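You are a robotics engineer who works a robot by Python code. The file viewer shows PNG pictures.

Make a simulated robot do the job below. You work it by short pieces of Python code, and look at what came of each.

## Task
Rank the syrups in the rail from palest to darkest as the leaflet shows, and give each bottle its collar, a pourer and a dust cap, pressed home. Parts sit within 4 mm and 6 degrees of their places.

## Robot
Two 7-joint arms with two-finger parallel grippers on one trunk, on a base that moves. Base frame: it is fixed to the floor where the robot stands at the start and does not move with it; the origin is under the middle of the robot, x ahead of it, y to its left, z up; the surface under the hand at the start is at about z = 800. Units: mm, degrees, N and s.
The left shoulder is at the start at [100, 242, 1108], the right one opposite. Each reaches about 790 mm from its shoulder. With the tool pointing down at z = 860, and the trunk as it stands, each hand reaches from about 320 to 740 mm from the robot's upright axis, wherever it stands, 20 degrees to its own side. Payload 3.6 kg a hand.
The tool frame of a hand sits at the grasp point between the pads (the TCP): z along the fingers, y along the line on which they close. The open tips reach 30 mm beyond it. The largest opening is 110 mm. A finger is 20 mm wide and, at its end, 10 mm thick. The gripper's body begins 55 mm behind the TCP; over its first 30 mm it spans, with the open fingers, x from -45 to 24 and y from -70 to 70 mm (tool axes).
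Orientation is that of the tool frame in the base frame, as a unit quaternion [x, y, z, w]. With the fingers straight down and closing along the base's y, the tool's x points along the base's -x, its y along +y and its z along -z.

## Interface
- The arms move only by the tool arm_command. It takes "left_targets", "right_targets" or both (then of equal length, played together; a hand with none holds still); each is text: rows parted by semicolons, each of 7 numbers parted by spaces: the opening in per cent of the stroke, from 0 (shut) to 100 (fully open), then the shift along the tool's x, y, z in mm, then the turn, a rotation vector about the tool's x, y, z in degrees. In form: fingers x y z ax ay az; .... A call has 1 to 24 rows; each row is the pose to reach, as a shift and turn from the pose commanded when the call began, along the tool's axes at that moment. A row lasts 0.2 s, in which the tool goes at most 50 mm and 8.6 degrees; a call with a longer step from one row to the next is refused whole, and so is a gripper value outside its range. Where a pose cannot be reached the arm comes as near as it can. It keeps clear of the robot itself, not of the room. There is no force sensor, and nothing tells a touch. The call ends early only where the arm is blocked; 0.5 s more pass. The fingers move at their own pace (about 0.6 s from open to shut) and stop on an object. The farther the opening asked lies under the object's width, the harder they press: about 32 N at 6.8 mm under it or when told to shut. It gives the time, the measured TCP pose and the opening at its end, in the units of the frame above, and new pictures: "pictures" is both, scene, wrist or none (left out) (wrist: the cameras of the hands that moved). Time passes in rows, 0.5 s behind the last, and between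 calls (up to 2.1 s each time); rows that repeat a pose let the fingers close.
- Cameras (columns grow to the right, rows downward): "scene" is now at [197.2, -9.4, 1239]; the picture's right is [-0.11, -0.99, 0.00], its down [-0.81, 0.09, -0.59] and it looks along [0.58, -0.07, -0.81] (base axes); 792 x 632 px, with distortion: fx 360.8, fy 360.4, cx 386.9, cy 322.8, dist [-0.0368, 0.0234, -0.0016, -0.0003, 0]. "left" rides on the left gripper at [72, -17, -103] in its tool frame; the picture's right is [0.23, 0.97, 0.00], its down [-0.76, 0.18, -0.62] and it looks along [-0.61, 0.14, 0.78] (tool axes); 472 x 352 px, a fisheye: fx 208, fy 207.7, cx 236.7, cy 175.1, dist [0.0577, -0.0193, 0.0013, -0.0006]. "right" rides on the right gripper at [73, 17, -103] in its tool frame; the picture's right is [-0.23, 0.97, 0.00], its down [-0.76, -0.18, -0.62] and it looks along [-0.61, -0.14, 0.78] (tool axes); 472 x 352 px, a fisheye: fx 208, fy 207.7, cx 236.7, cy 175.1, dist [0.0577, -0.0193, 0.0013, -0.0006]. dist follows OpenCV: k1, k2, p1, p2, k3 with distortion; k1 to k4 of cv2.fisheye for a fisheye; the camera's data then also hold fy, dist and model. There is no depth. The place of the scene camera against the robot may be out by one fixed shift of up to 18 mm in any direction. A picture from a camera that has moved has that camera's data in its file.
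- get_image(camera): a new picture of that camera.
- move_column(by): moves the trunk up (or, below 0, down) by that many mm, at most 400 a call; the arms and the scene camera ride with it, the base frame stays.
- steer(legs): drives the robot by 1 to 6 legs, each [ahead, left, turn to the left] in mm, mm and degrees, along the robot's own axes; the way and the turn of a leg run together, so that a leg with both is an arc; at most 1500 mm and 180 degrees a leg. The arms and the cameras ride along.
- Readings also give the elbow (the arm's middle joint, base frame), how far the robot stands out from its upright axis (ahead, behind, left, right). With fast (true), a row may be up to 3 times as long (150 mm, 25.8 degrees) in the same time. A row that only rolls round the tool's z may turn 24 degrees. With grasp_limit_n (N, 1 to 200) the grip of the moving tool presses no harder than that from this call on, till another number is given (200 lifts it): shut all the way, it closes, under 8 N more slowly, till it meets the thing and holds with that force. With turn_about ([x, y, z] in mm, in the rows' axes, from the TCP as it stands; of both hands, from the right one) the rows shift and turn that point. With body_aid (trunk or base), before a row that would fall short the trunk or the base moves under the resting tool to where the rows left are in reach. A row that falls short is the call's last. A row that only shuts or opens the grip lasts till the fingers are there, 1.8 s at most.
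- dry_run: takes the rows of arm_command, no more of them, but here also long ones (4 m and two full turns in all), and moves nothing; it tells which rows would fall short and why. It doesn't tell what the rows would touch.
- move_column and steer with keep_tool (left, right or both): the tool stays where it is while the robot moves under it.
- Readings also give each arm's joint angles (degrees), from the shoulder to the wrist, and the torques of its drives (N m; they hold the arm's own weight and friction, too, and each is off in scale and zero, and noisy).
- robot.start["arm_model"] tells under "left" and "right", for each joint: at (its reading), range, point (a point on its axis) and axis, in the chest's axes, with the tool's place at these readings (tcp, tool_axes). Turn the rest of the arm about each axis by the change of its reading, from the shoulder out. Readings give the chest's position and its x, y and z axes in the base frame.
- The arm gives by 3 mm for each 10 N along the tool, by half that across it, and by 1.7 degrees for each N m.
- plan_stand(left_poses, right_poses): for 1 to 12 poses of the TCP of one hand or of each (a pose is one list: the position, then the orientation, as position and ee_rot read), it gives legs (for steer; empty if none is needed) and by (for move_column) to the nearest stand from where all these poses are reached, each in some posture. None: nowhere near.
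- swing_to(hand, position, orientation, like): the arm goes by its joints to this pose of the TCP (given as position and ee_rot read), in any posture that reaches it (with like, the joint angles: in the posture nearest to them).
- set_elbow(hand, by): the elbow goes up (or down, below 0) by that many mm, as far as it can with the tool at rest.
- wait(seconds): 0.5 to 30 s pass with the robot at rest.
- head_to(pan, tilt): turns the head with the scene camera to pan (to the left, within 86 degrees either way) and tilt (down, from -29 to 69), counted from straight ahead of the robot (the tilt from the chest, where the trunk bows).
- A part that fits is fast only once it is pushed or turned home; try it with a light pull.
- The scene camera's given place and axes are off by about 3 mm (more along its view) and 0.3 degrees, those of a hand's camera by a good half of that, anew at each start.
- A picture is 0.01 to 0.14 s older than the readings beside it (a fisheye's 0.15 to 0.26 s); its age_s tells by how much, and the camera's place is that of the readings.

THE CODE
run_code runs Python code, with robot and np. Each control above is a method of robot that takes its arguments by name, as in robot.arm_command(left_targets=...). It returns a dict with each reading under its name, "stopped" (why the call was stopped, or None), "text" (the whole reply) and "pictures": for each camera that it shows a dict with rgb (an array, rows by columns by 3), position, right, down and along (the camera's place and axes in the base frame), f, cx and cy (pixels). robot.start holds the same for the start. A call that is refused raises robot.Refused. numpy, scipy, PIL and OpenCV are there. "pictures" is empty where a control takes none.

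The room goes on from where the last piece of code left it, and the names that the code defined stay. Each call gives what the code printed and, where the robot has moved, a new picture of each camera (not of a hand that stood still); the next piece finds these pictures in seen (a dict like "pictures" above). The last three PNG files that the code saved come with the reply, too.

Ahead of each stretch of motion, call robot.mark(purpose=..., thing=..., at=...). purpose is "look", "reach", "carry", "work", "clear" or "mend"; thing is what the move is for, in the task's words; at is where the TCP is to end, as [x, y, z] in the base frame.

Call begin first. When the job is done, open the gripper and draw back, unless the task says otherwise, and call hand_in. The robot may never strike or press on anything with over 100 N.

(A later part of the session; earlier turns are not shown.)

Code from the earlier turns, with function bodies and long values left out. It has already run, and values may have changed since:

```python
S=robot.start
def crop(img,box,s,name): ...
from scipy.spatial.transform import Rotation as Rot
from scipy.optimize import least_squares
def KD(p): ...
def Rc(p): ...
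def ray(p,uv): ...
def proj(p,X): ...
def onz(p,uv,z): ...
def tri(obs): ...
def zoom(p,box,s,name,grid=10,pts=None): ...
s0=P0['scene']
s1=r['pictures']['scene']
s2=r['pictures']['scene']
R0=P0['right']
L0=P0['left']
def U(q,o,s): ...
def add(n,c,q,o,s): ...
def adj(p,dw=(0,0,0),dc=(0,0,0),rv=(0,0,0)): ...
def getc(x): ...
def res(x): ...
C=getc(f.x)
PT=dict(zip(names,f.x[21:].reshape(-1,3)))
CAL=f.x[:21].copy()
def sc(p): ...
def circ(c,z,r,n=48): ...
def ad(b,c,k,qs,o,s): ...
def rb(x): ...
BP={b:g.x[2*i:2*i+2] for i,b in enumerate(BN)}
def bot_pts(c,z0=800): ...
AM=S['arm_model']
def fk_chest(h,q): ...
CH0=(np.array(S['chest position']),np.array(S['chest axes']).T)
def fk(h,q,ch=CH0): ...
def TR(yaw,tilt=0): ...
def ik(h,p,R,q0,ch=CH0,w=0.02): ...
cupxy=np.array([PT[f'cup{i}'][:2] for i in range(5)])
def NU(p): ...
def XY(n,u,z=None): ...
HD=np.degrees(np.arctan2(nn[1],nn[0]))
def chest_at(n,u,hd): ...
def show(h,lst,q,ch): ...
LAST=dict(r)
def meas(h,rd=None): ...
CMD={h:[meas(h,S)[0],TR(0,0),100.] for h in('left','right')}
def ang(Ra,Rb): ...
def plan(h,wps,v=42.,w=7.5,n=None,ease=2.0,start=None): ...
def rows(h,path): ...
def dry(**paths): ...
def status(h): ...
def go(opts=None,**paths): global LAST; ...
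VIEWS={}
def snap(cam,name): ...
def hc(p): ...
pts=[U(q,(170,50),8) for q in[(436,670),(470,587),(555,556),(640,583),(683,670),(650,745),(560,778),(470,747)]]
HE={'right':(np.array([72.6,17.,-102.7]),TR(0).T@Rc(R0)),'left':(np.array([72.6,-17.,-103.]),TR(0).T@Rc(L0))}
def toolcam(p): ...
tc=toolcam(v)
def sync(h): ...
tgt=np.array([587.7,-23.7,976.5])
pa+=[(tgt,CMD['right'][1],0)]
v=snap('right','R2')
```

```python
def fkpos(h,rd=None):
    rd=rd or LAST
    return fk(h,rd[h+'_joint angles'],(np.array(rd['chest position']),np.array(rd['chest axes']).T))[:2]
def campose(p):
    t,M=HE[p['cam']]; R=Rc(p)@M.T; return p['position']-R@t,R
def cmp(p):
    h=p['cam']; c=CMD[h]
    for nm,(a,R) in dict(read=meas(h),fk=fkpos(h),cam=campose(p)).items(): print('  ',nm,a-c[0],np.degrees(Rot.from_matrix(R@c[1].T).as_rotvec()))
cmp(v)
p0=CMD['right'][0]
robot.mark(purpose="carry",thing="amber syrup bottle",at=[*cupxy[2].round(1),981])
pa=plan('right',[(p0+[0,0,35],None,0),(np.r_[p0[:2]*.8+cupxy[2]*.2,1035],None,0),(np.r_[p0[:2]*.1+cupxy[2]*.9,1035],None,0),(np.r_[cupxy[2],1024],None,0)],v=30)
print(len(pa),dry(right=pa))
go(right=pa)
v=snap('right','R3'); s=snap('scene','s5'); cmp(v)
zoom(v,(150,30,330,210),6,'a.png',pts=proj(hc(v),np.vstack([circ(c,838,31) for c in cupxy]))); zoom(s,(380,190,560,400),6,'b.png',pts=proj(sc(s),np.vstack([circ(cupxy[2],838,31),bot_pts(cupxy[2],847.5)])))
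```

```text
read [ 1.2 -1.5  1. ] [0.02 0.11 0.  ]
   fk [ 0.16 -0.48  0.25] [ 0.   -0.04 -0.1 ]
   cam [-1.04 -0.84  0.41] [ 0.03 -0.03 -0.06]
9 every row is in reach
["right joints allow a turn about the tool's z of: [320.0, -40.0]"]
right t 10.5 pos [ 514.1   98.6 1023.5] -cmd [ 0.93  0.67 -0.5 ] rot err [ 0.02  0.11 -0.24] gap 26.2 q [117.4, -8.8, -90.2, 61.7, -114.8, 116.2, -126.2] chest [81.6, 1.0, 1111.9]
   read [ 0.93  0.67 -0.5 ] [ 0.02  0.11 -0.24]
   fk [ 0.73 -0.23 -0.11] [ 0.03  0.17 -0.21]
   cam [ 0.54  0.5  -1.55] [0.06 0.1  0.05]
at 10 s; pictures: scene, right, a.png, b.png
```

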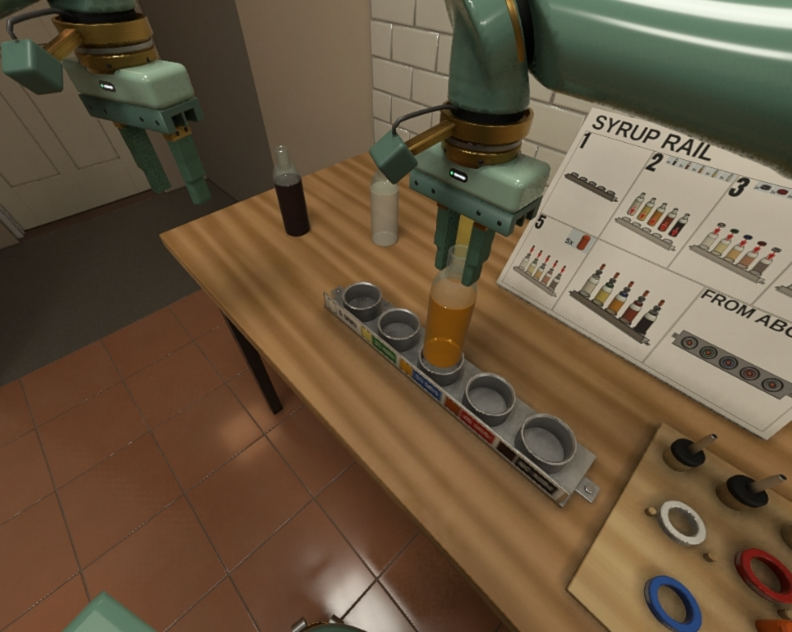

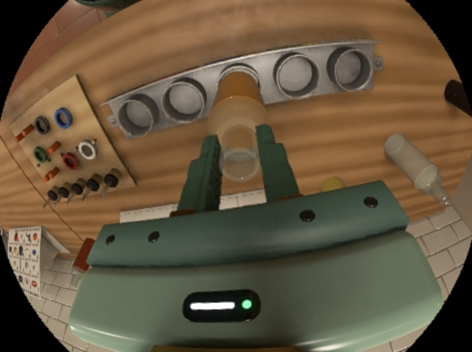

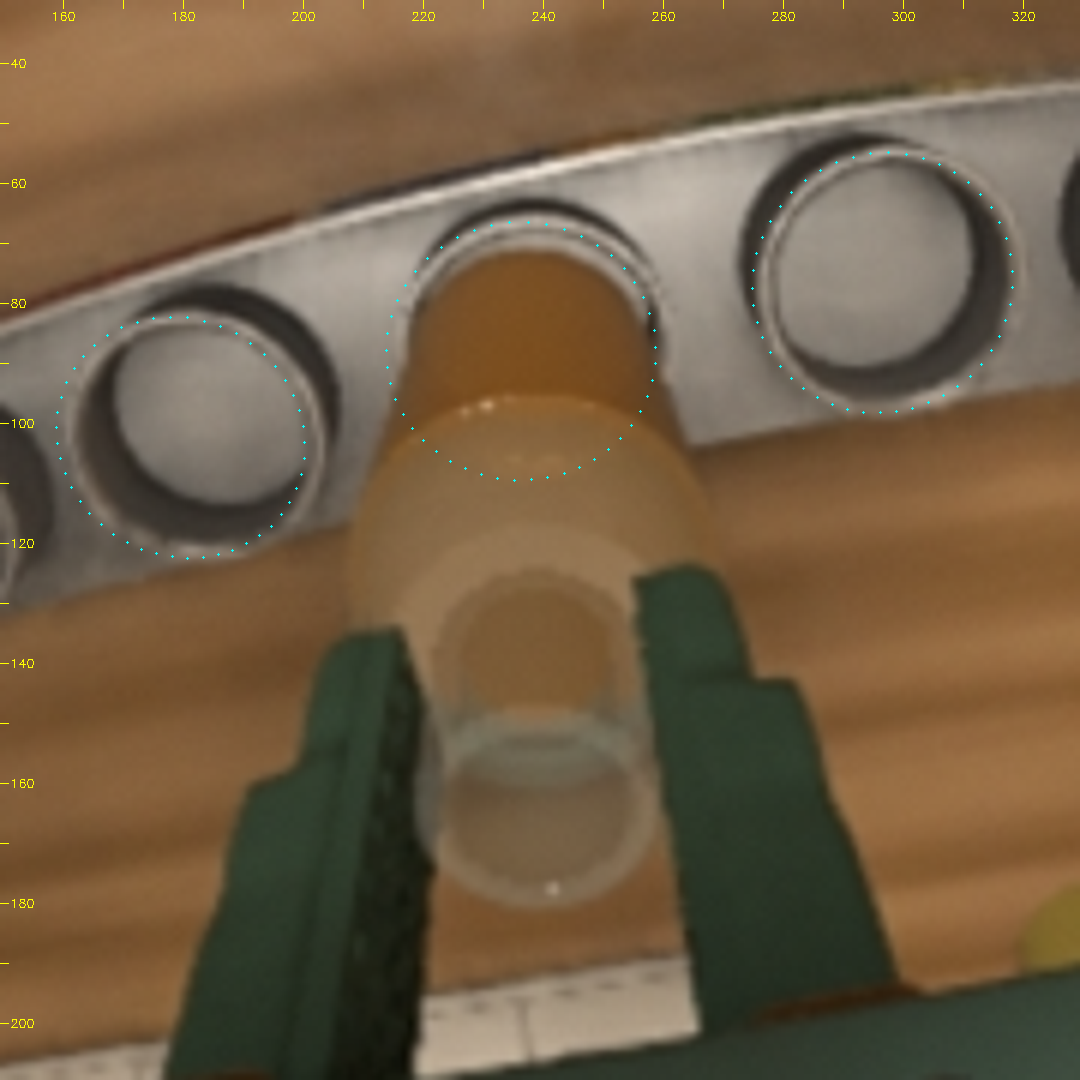

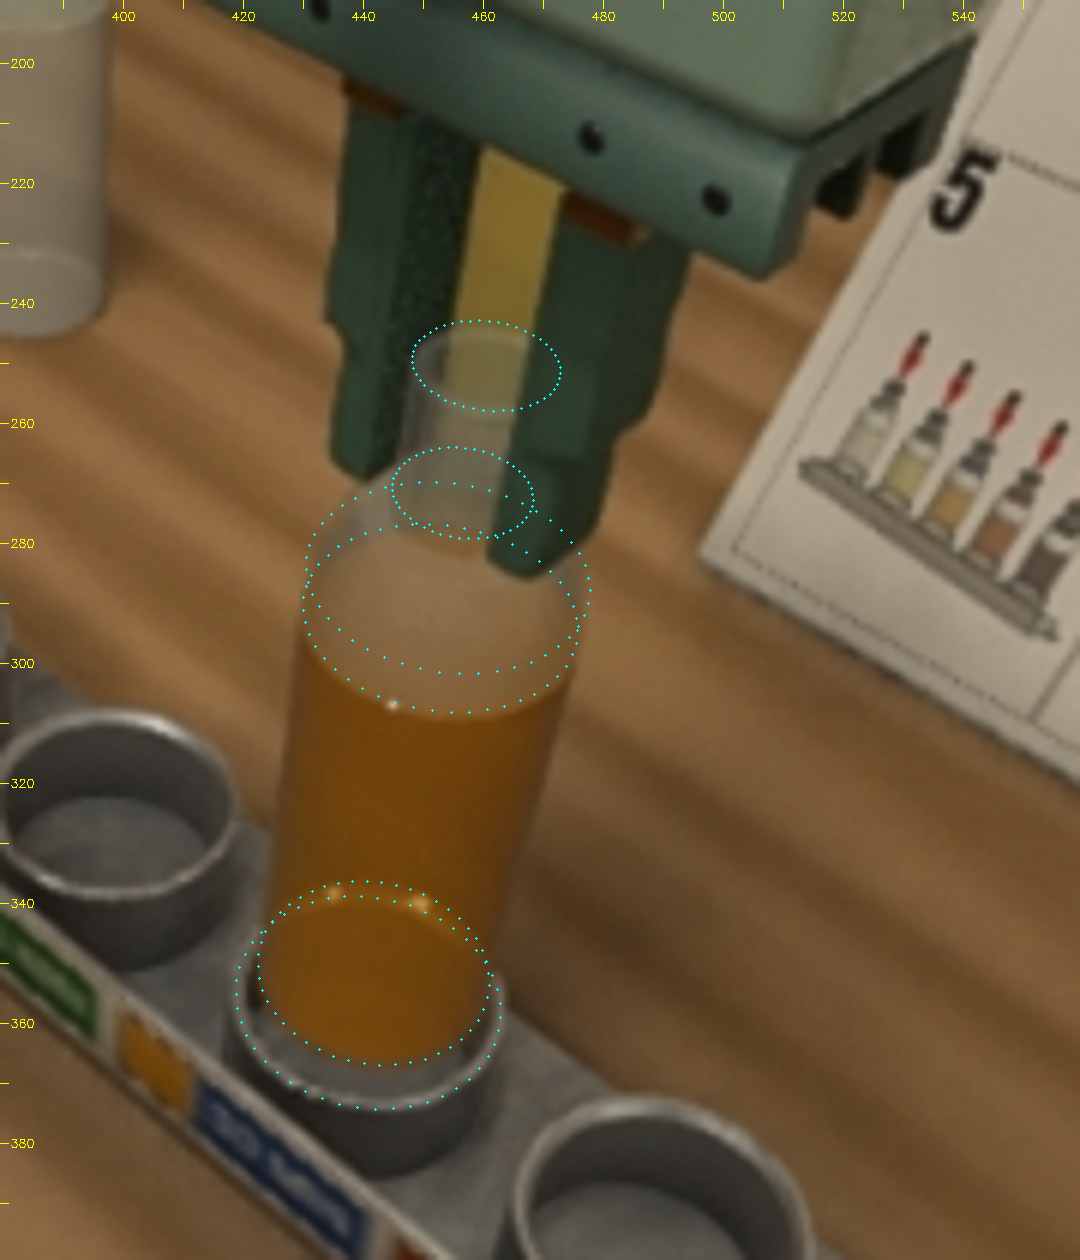

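```python
X,e=tri([(C['s2'],U((1313,858),(310,270),4.6)),(C['s0'],U((1343,373),(110,250),4)),(C['R0'],U((874,288),(0,0),3.2)),(hc(VIEWS['R1']),U((469,220),(0,0),3.3)),(C['s1'],U((538,906),(0,230),2.8))]); print(X,e)
# floor arcs in scene view of cup 3 and 4
for i,qs in ((3,[(735,560),(780,538),(840,545),(890,590),(903,630)]),(4,[(995,740),(1040,722),(1100,740),(1150,790),(1167,850)])):
    uv=np.array([U(q,(310,270),4.6) for q in qs]); print(i,[(z,np.round(np.linalg.norm(onz(C['s2'],uv,z)[:,:2]-cupxy[i],axis=1).mean(),1)) for z in(803,805,807,809)])
pa=plan('right',[(np.r_[cupxy[2],1005],None,0),(np.r_[cupxy[2],981],None,0)],v=14)
go(right=pa)
v=snap('right','R4'); s=snap('scene','s6'); cmp(v)
zoom(v,(150,30,330,210),6,'a.png'); zoom(s,(380,190,560,400),6,'b.png',pts=proj(sc(s),np.vstack([circ(cupxy[2],838,31),bot_pts(cupxy[2],804.5)])))
```

```text
[ 471.93 -124.7   805.13] [array([-0.3, -0.6]), array([-0.1,  0.4]), array([-0.8,  0. ]), array([-0. , -0.6]), array([-0.7, -0.5])]
3 [(803, np.float64(31.7)), (805, np.float64(30.7)), (807, np.float64(29.7)), (809, np.float64(28.7))]
4 [(803, np.float64(31.3)), (805, np.float64(30.3)), (807, np.float64(29.3)), (809, np.float64(28.4))]
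["right joints allow a turn about the tool's z of: [310.0, -50.0]"]
right t 12.0 pos [515.   95.9 983.9] -cmd [ 1.83 -2.03  2.9 ] rot err [ 0.    0.   -0.11] gap 26.2 q [112.0, -8.0, -89.9, 64.6, -118.6, 113.4, -123.1] chest [80.9, 1.0, 1112.2]
   read [ 1.83 -2.03  2.9 ] [ 0.    0.   -0.11]
   fk [ 0.11 -0.03  4.14] [ 0.06 -0.04 -0.04]
   cam [ 0.42 -0.02  3.79] [ 0.05 -0.02 -0.13]
at 12 s; pictures: scene, right, a.png, b.png
```

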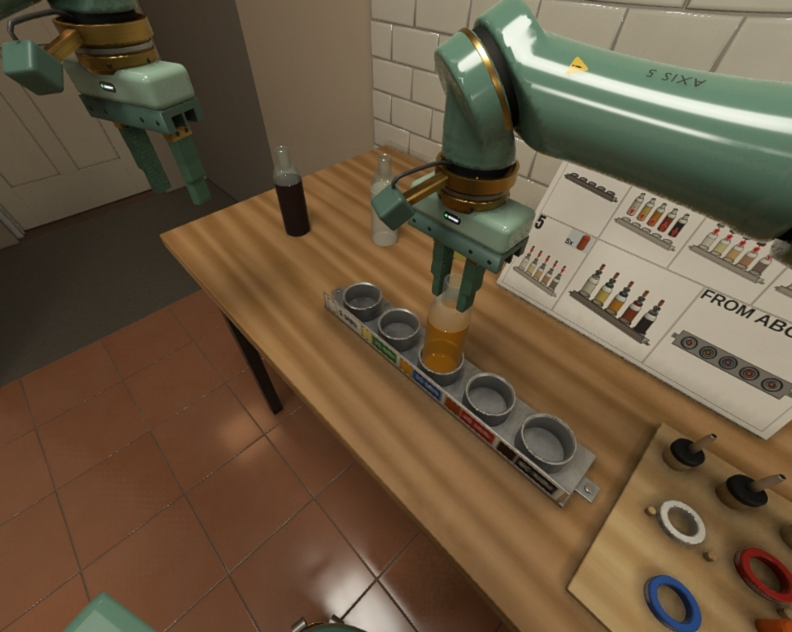

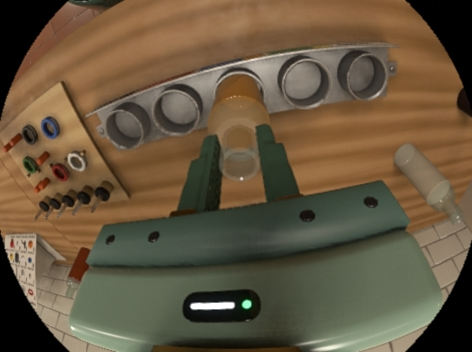

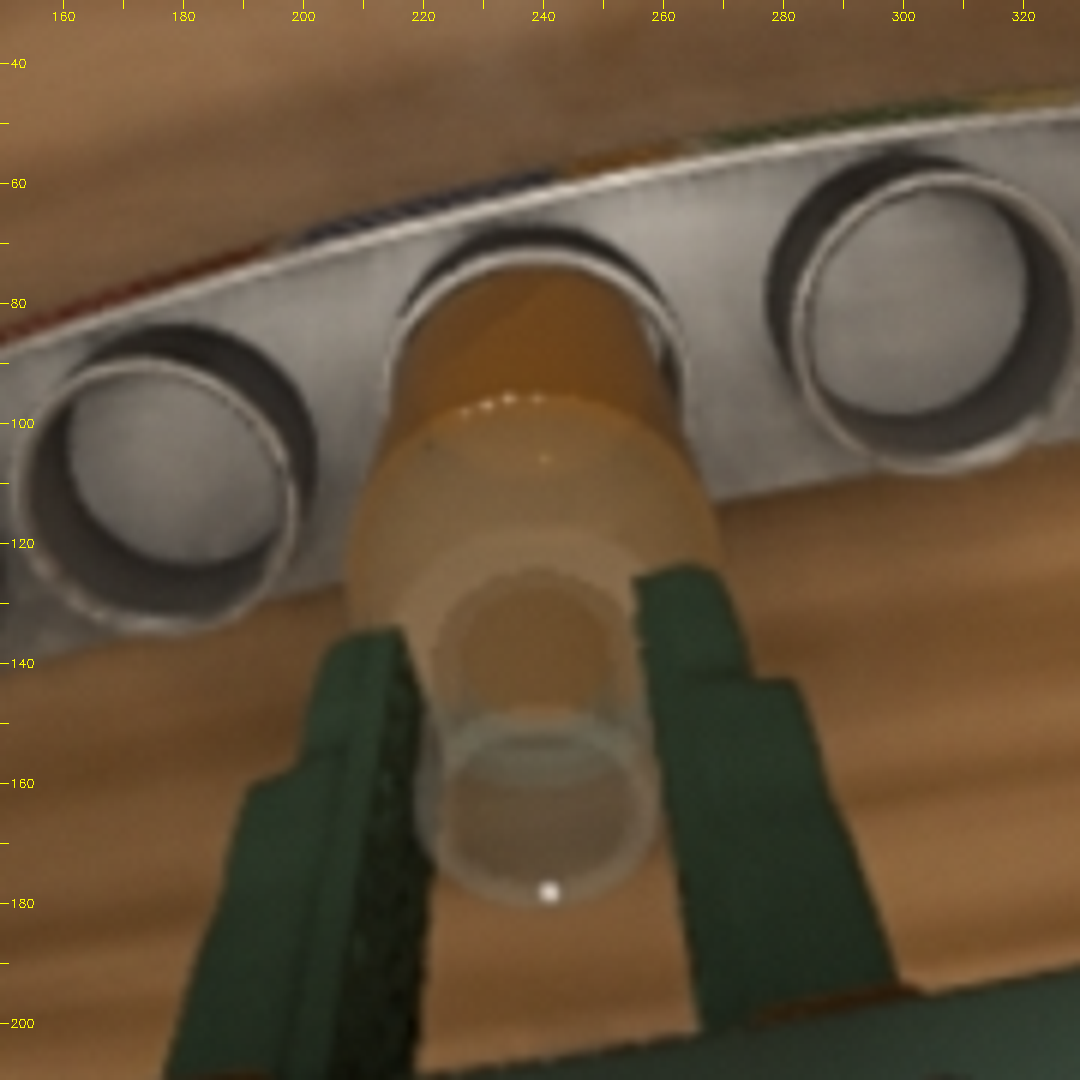

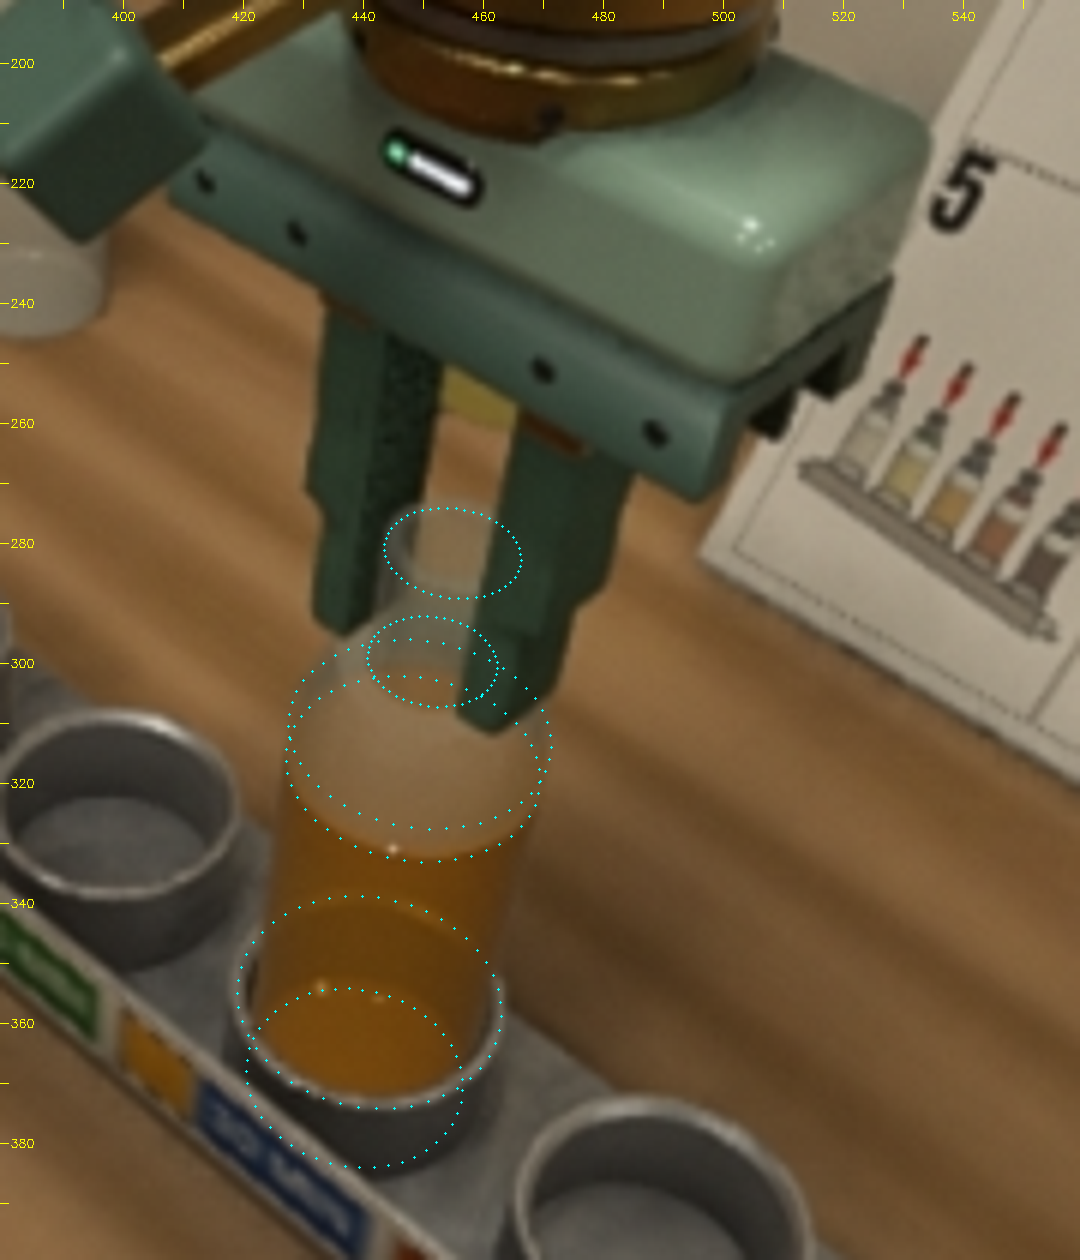

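```python
def status(h):
    p,R=fkpos(h); print(h,'t',LAST['time'],'fk',p,'-cmd',p-CMD[h][0],'read-cmd',meas(h)[0]-CMD[h][0],'rot err',np.degrees(Rot.from_matrix(R@CMD[h][1].T).as_rotvec()),'gap',LAST[h+'_finger_gap'],'q',LAST[h+'_joint angles'])
def gpose(xy,z,yaw,tilt,back=0):
    R=TR(yaw,tilt); return np.r_[xy,z]-(15+back)*R[:,2],R
Rr=CMD['right'][1]
robot.mark(purpose="clear",thing="amber syrup bottle",at=[*cupxy[2].round(1),985])
go(right=[(np.r_[cupxy[2],984.5],Rr,0),(np.r_[cupxy[2],984.5],Rr,48)])
pp,Rp=gpose(BP['red'],963,-60,25,55)
pa=plan('right',[(np.r_[cupxy[2],1015],None,48),(XY(452,245,1040),None,50),(XY(600,-80,1040),TR(-42,14),50),(pp,Rp,50)],v=46)
print(len(pa),dry(right=pa))
robot.mark(purpose="reach",thing="red syrup bottle",at=gpose(BP['red'],963,-60,25)[0].round(1).tolist())
go(right=pa)
v=snap('right','R5'); s=snap('scene','s7'); cmp(v)
zoom(v,(170,50,320,210),7,'a.png',pts=proj(hc(v),bot_pts(BP['red'])));zoom(v,(170,50,320,210),7,'b.png')
```

```text
["right joints allow a turn about the tool's z of: [310.0, -50.0]"]
right t 12.7 fk [513.09  97.67 984.71] -cmd [-0.08 -0.27  0.21] read-cmd [ 1.43 -2.23 -1.1 ] rot err [ 0.05 -0.02 -0.14] gap 53.4 q [112.0, -7.9, -89.9, 64.8, -118.6, 113.4, -122.9]
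18 every row is in reach
["right joints allow a turn about the tool's z of: [330.0, -30.0]"]
right t 16.9 fk [ 604.42 -569.27 1026.4 ] -cmd [-1.1  -2.73 -0.04] read-cmd [ 0.28 -1.76  0.36] rot err [ 0.14 -0.09  0.11] gap 55.3 q [123.9, 58.7, -106.3, 64.4, -135.5, 102.7, -147.7]
   read [ 0.28 -1.76  0.36] [ 0.24 -0.07  0.08]
   fk [-1.1  -2.73 -0.04] [ 0.14 -0.09  0.11]
   cam [-1.24 -2.52 -0.58] [ 0.07 -0.11  0.05]
at 17 s; pictures: scene, right, a.png, b.png
```

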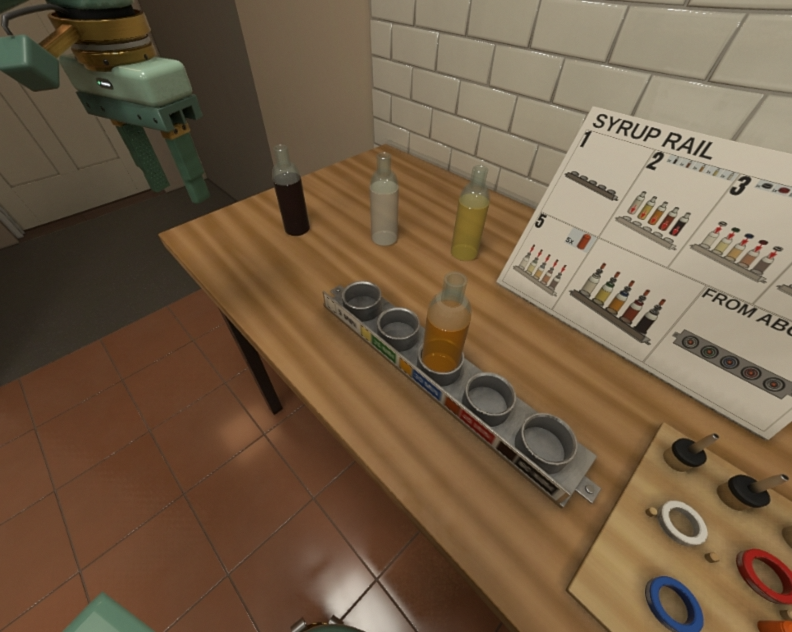

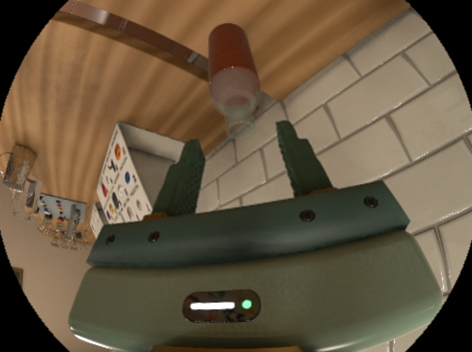

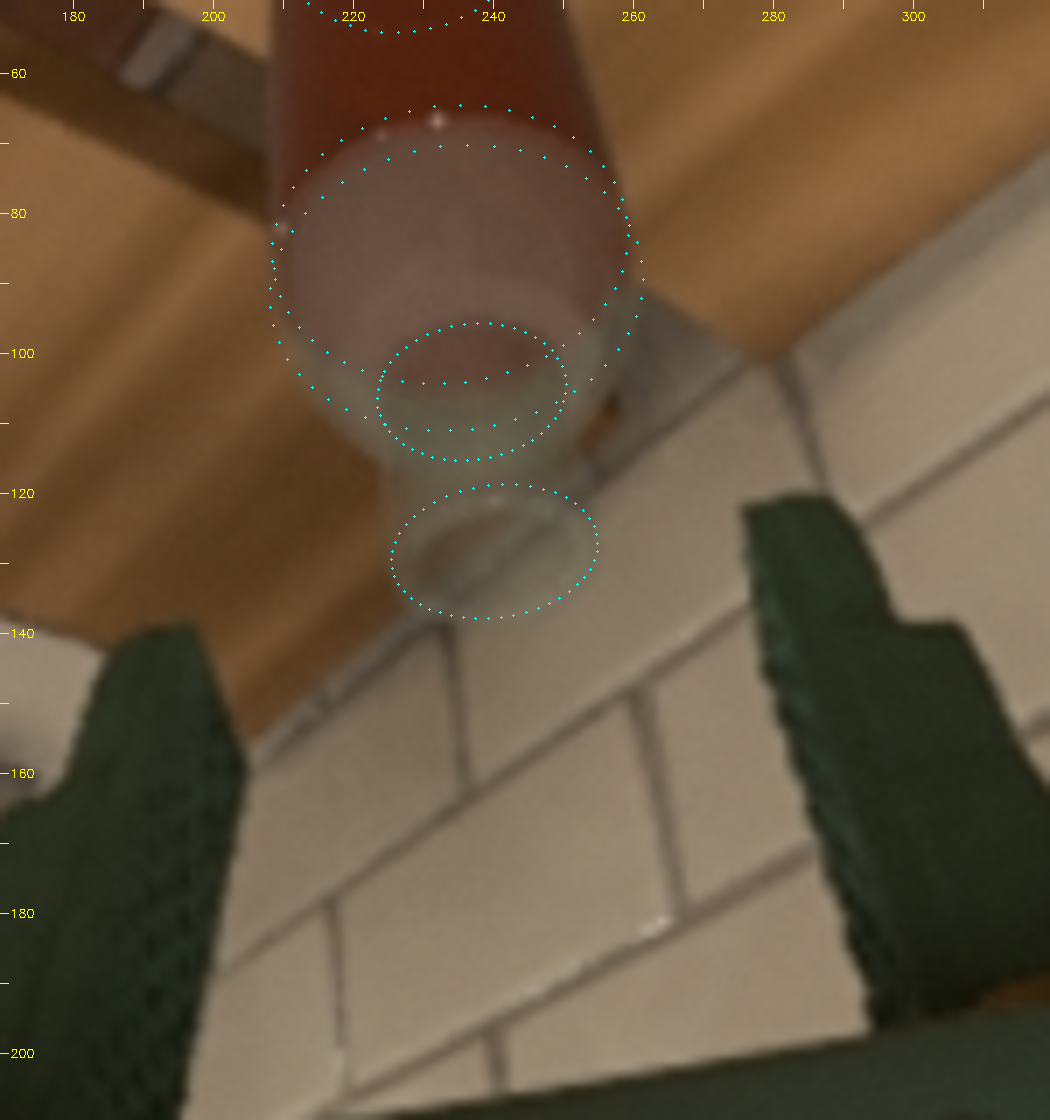

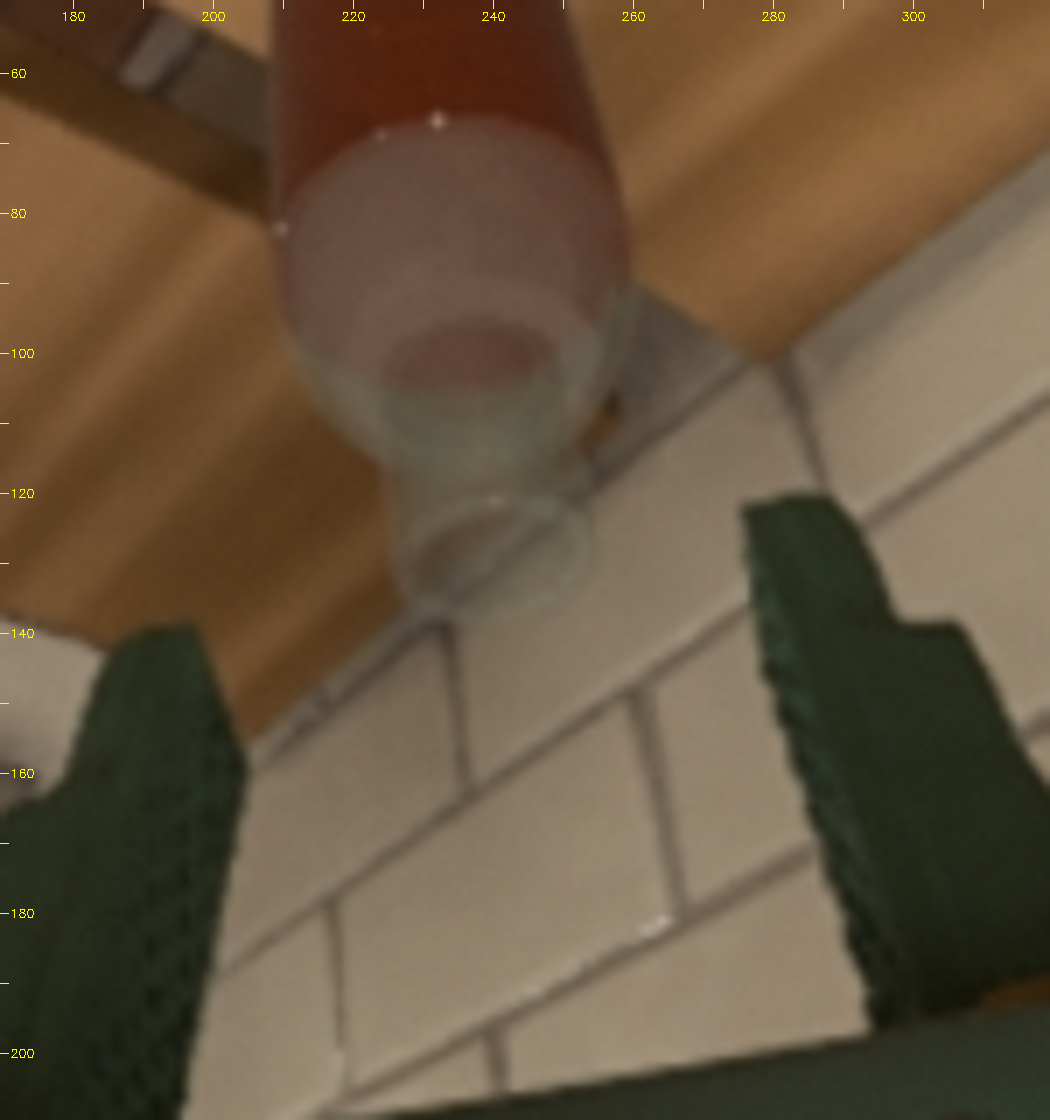

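```python
print(LAST['chest position'],LAST['chest axes'],LAST['robot x, y, heading'])
def fitc(p,pts,z,r=None):
    Pz=onz(p,np.array(pts),z)[:,:2]
    ff=least_squares(lambda x:np.linalg.norm(Pz-x[:2],axis=1)-(r or x[2]),[*Pz.mean(0),r or 12]); return ff.x
a=fitc(hc(v),[U(q,(170,50),7) for q in[(290,215),(330,158),(400,125),(480,115),(560,135),(610,185),(622,250),(590,320),(450,392),(340,360)]],914.5)
b=fitc(hc(v),[U(q,(170,50),7) for q in[(395,565),(430,510),(500,494),(570,508),(597,548),(560,605),(490,625),(420,610)]],974.5)
print(a,b)
BP['red']=(a[:2]+b[:2])/2
off=(fkpos('right')[0]+campose(v)[0])/2-CMD['right'][0]
pg,Rg=gpose(BP['red'],963.5,-60,25)
pa=plan('right',[(pg-off,None,46)],v=25); pa+=[(pg-off,Rg,0)]
go(right=pa)
v=snap('right','R6'); cmp(v)
zoom(v,(170,20,320,210),6,'a.png',pts=proj(hc(v),bot_pts(BP['red'])))
```

```text
[81.0, -0.9, 1109.0] [[0.9741, 0.0, -0.2261], [0.0, 1.0, 0.0], [0.2261, 0.0, 0.9741]] [-2.6, 3.3, -0.0]
[ 620.87 -593.39   25.84] [ 620.37 -592.33   12.58]
["right joints allow a turn about the tool's z of: [330.0, -30.0]"]
right t 19.0 fk [ 617.52 -586.49  977.63] -cmd [-1.1  -1.75  0.22] read-cmd [-0.22  0.04 -0.41] rot err [-0.25  0.25  0.03] gap 25.5 q [116.2, 57.0, -104.6, 58.2, -132.7, 94.4, -146.1]
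   read [-0.22  0.04 -0.41] [0.01 0.2  0.01]
   fk [-1.1  -1.75  0.22] [-0.25  0.25  0.03]
   cam [-0.69 -0.39 -0.89] [-0.21  0.25 -0.05]
at 19 s; pictures: scene, right, a.png
```

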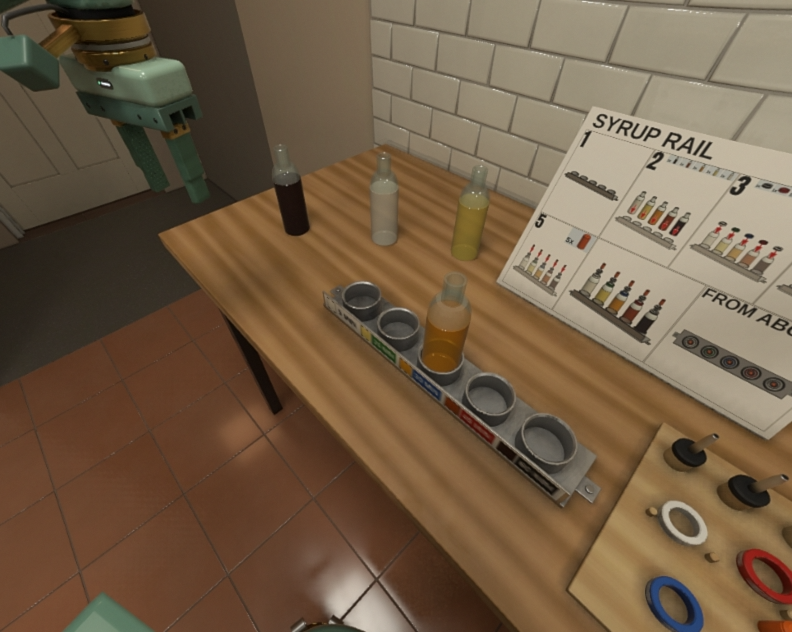

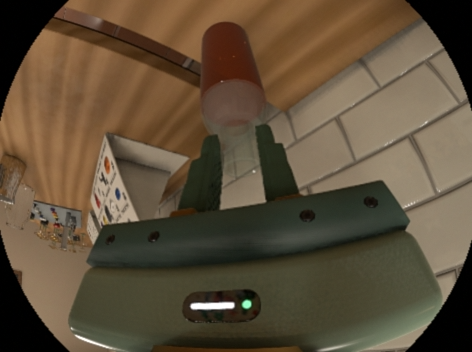

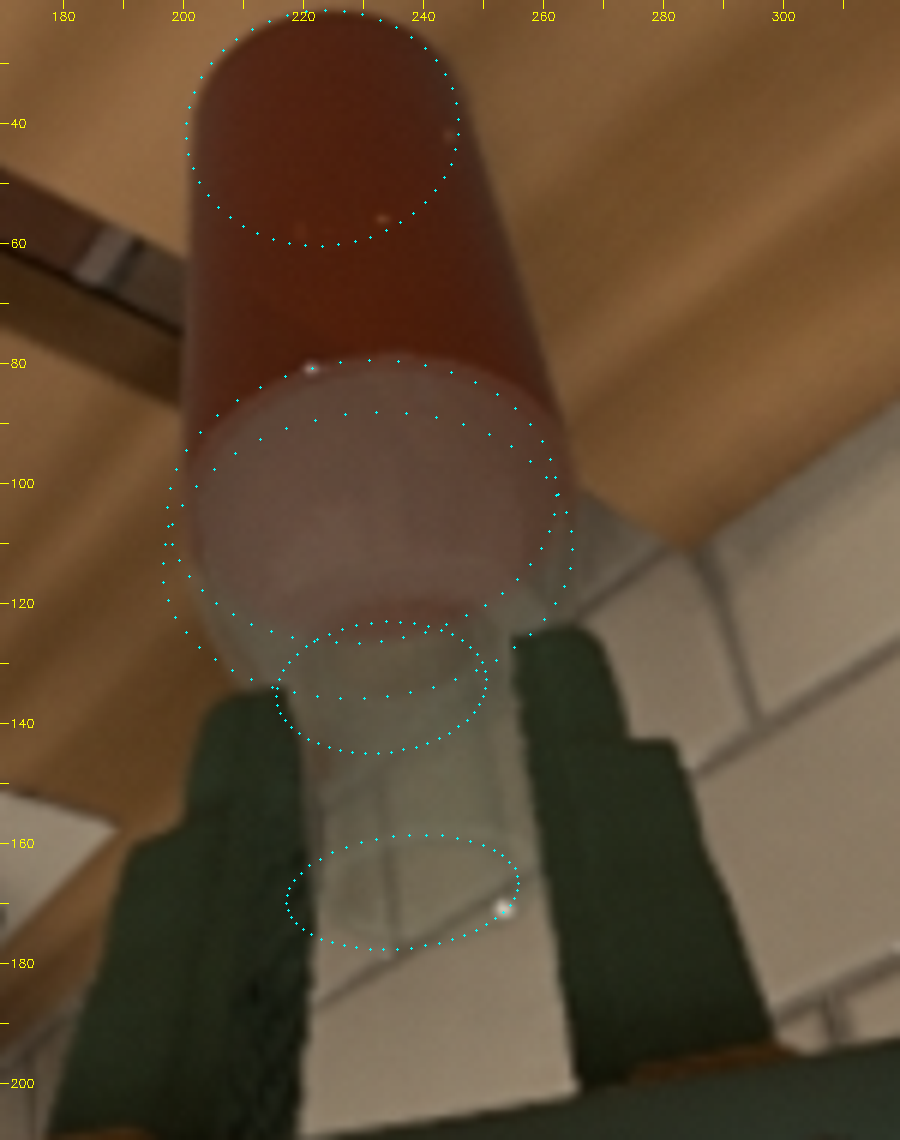

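```python
def G(xy,z,yaw,tilt,g=0): return (*gpose(xy,z,yaw,tilt),g)
p0=CMD['right'][0]
pa=plan('right',[(p0+[0,0,35],None,0),G(XY(745,-285),1065,-57,25),G(XY(540,-20),1078,-36,25),G(XY(452,170),1040,HD-1,25),G(cupxy[3],1011,HD,25)],v=40)
print(len(pa),dry(right=pa))
robot.mark(purpose="carry",thing="red syrup bottle",at=gpose(cupxy[3],971,HD,25)[0].round(1).tolist())
go(right=pa)
v=snap('right','R7'); s=snap('scene','s8'); cmp(v)
zoom(v,(150,0,330,180),6,'a.png',pts=proj(hc(v),np.vstack([circ(c,838,31) for c in cupxy]))); zoom(s,(430,230,610,440),6,'b.png',pts=proj(sc(s),np.vstack([circ(cupxy[3],838,31),bot_pts(cupxy[3],847.5)])))
```

```text
20 every row is in reach
["right joints allow a turn about the tool's z of: [290.0, -80.0]"]
right t 23.5 fk [ 476.01   19.86 1025.07] -cmd [-0.13 -1.62  0.47] read-cmd [ 0.65 -0.78  0.51] rot err [-0.18  0.17 -0.06] gap 25.5 q [121.1, 4.9, -91.3, 100.5, -136.3, 121.6, -106.6]
   read [ 0.65 -0.78  0.51] [-0.08  0.11 -0.06]
   fk [-0.13 -1.62  0.47] [-0.18  0.17 -0.06]
   cam [-1.15  0.73 -0.85] [-0.14  0.18 -0.06]
at 23 s; pictures: scene, right, a.png, b.png
```

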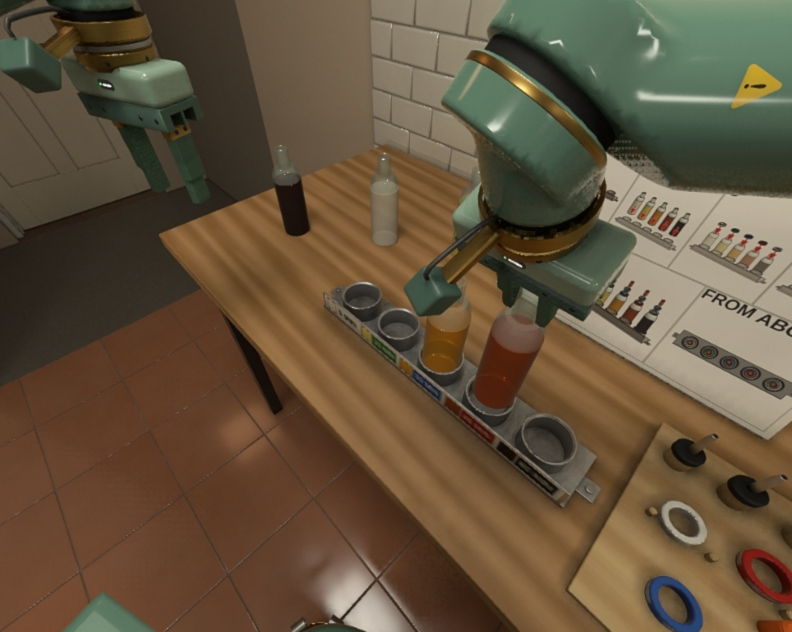

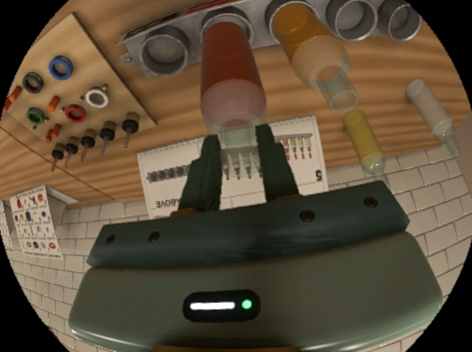

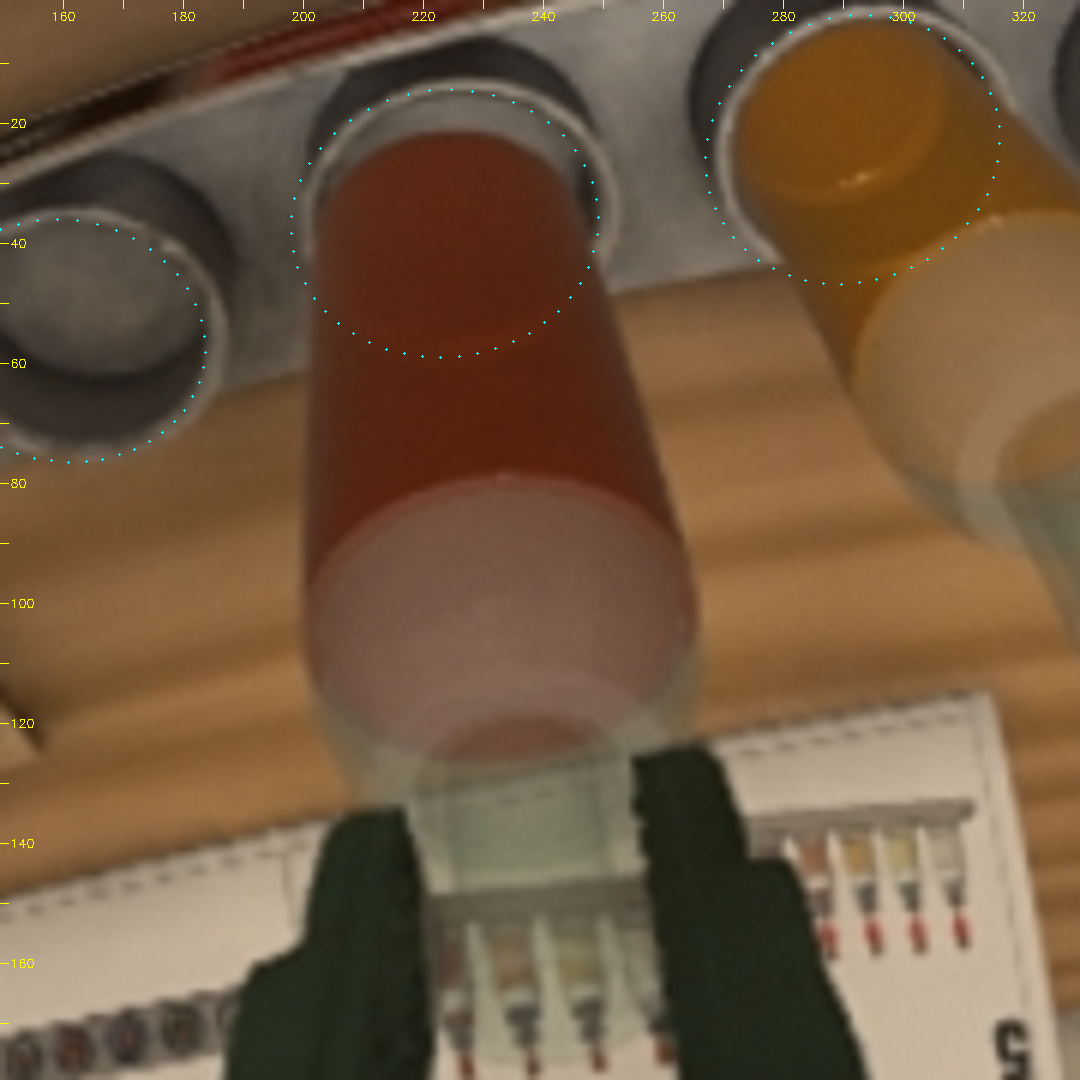

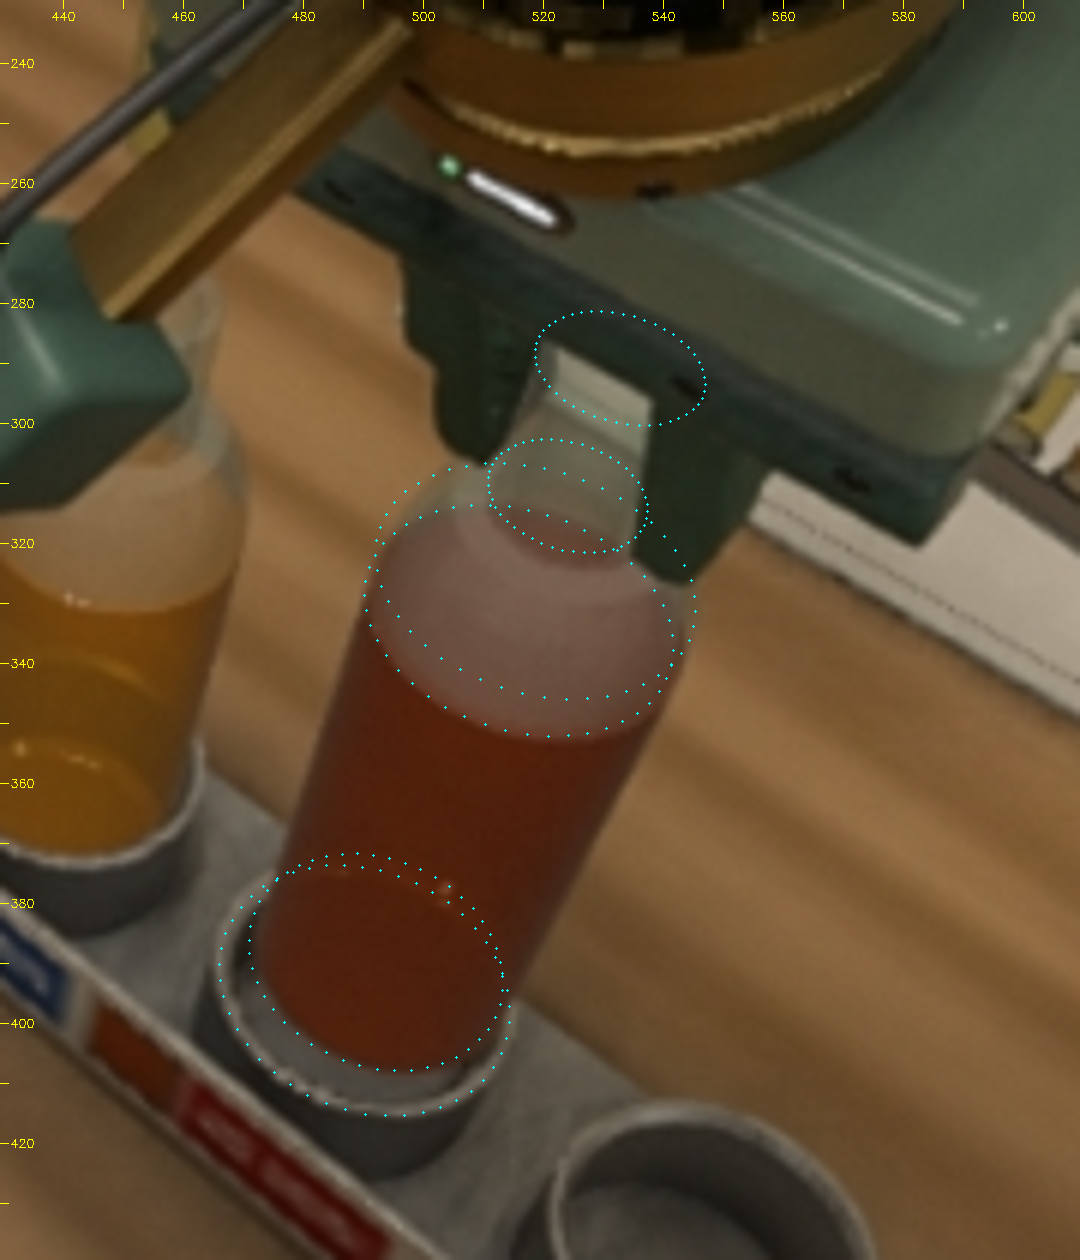

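```python
a=fitc(hc(v),[U(q,(150,0),6) for q in[(308,235),(320,170),(370,110),(455,82),(530,97),(590,145),(613,205)]],838,31)
b=fitc(hc(v),[U(q,(150,0),6) for q in[(325,210),(360,165),(405,138),(455,130),(505,140),(550,168),(572,200)]],849,26.6)
print(a,b,a-b)
a2=fitc(sc(s),[U(q,(430,230),6) for q in[(222,965),(232,915),(262,882),(240,1025),(290,1080),(390,1112),(460,1093),(508,1030)]],838,31)
b2=fitc(sc(s),[U(q,(430,230),6) for q in[(255,945),(275,1005),(330,1055),(395,1072),(460,1055),(498,1020)]],849,26.6)
print(a2,b2,a2-b2)
d=np.r_[((a-b)+(a2-b2))[:2]/2,0]
p0=CMD['right'][0]; 
if np.linalg.norm(d)<4:
    pa=plan('right',[(p0+d+[0,0,-6],None,0),(p0+d+[0,0,-40.5],None,0)],v=12)
    go(right=pa)
    v=snap('right','R8'); s=snap('scene','s9'); cmp(v)
    zoom(v,(150,0,330,180),6,'a.png')
```

```text
[482.95  22.48  31.  ] [482.64  19.37  26.6 ] [0.31 3.11 4.4 ]
[483.26  19.25  31.  ] [482.28  18.25  26.6 ] [0.98 1.   4.4 ]
["right joints allow a turn about the tool's z of: [290.0, -80.0]"]
right t 24.9 fk [476.12  22.1  985.59] -cmd [-0.67 -1.44  1.49] read-cmd [-0.49 -1.54  0.31] rot err [-0.07  0.04 -0.02] gap 25.5 q [116.9, 4.4, -94.1, 102.0, -139.0, 118.4, -102.3]
   read [-0.49 -1.54  0.31] [-0.06  0.08 -0.19]
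   fk [-0.67 -1.44  1.49] [-0.07  0.04 -0.02]
   cam [-1.41 -0.27  1.18] [-0.02 -0.03 -0.11]
at 25 s; pictures: scene, right, a.png
```

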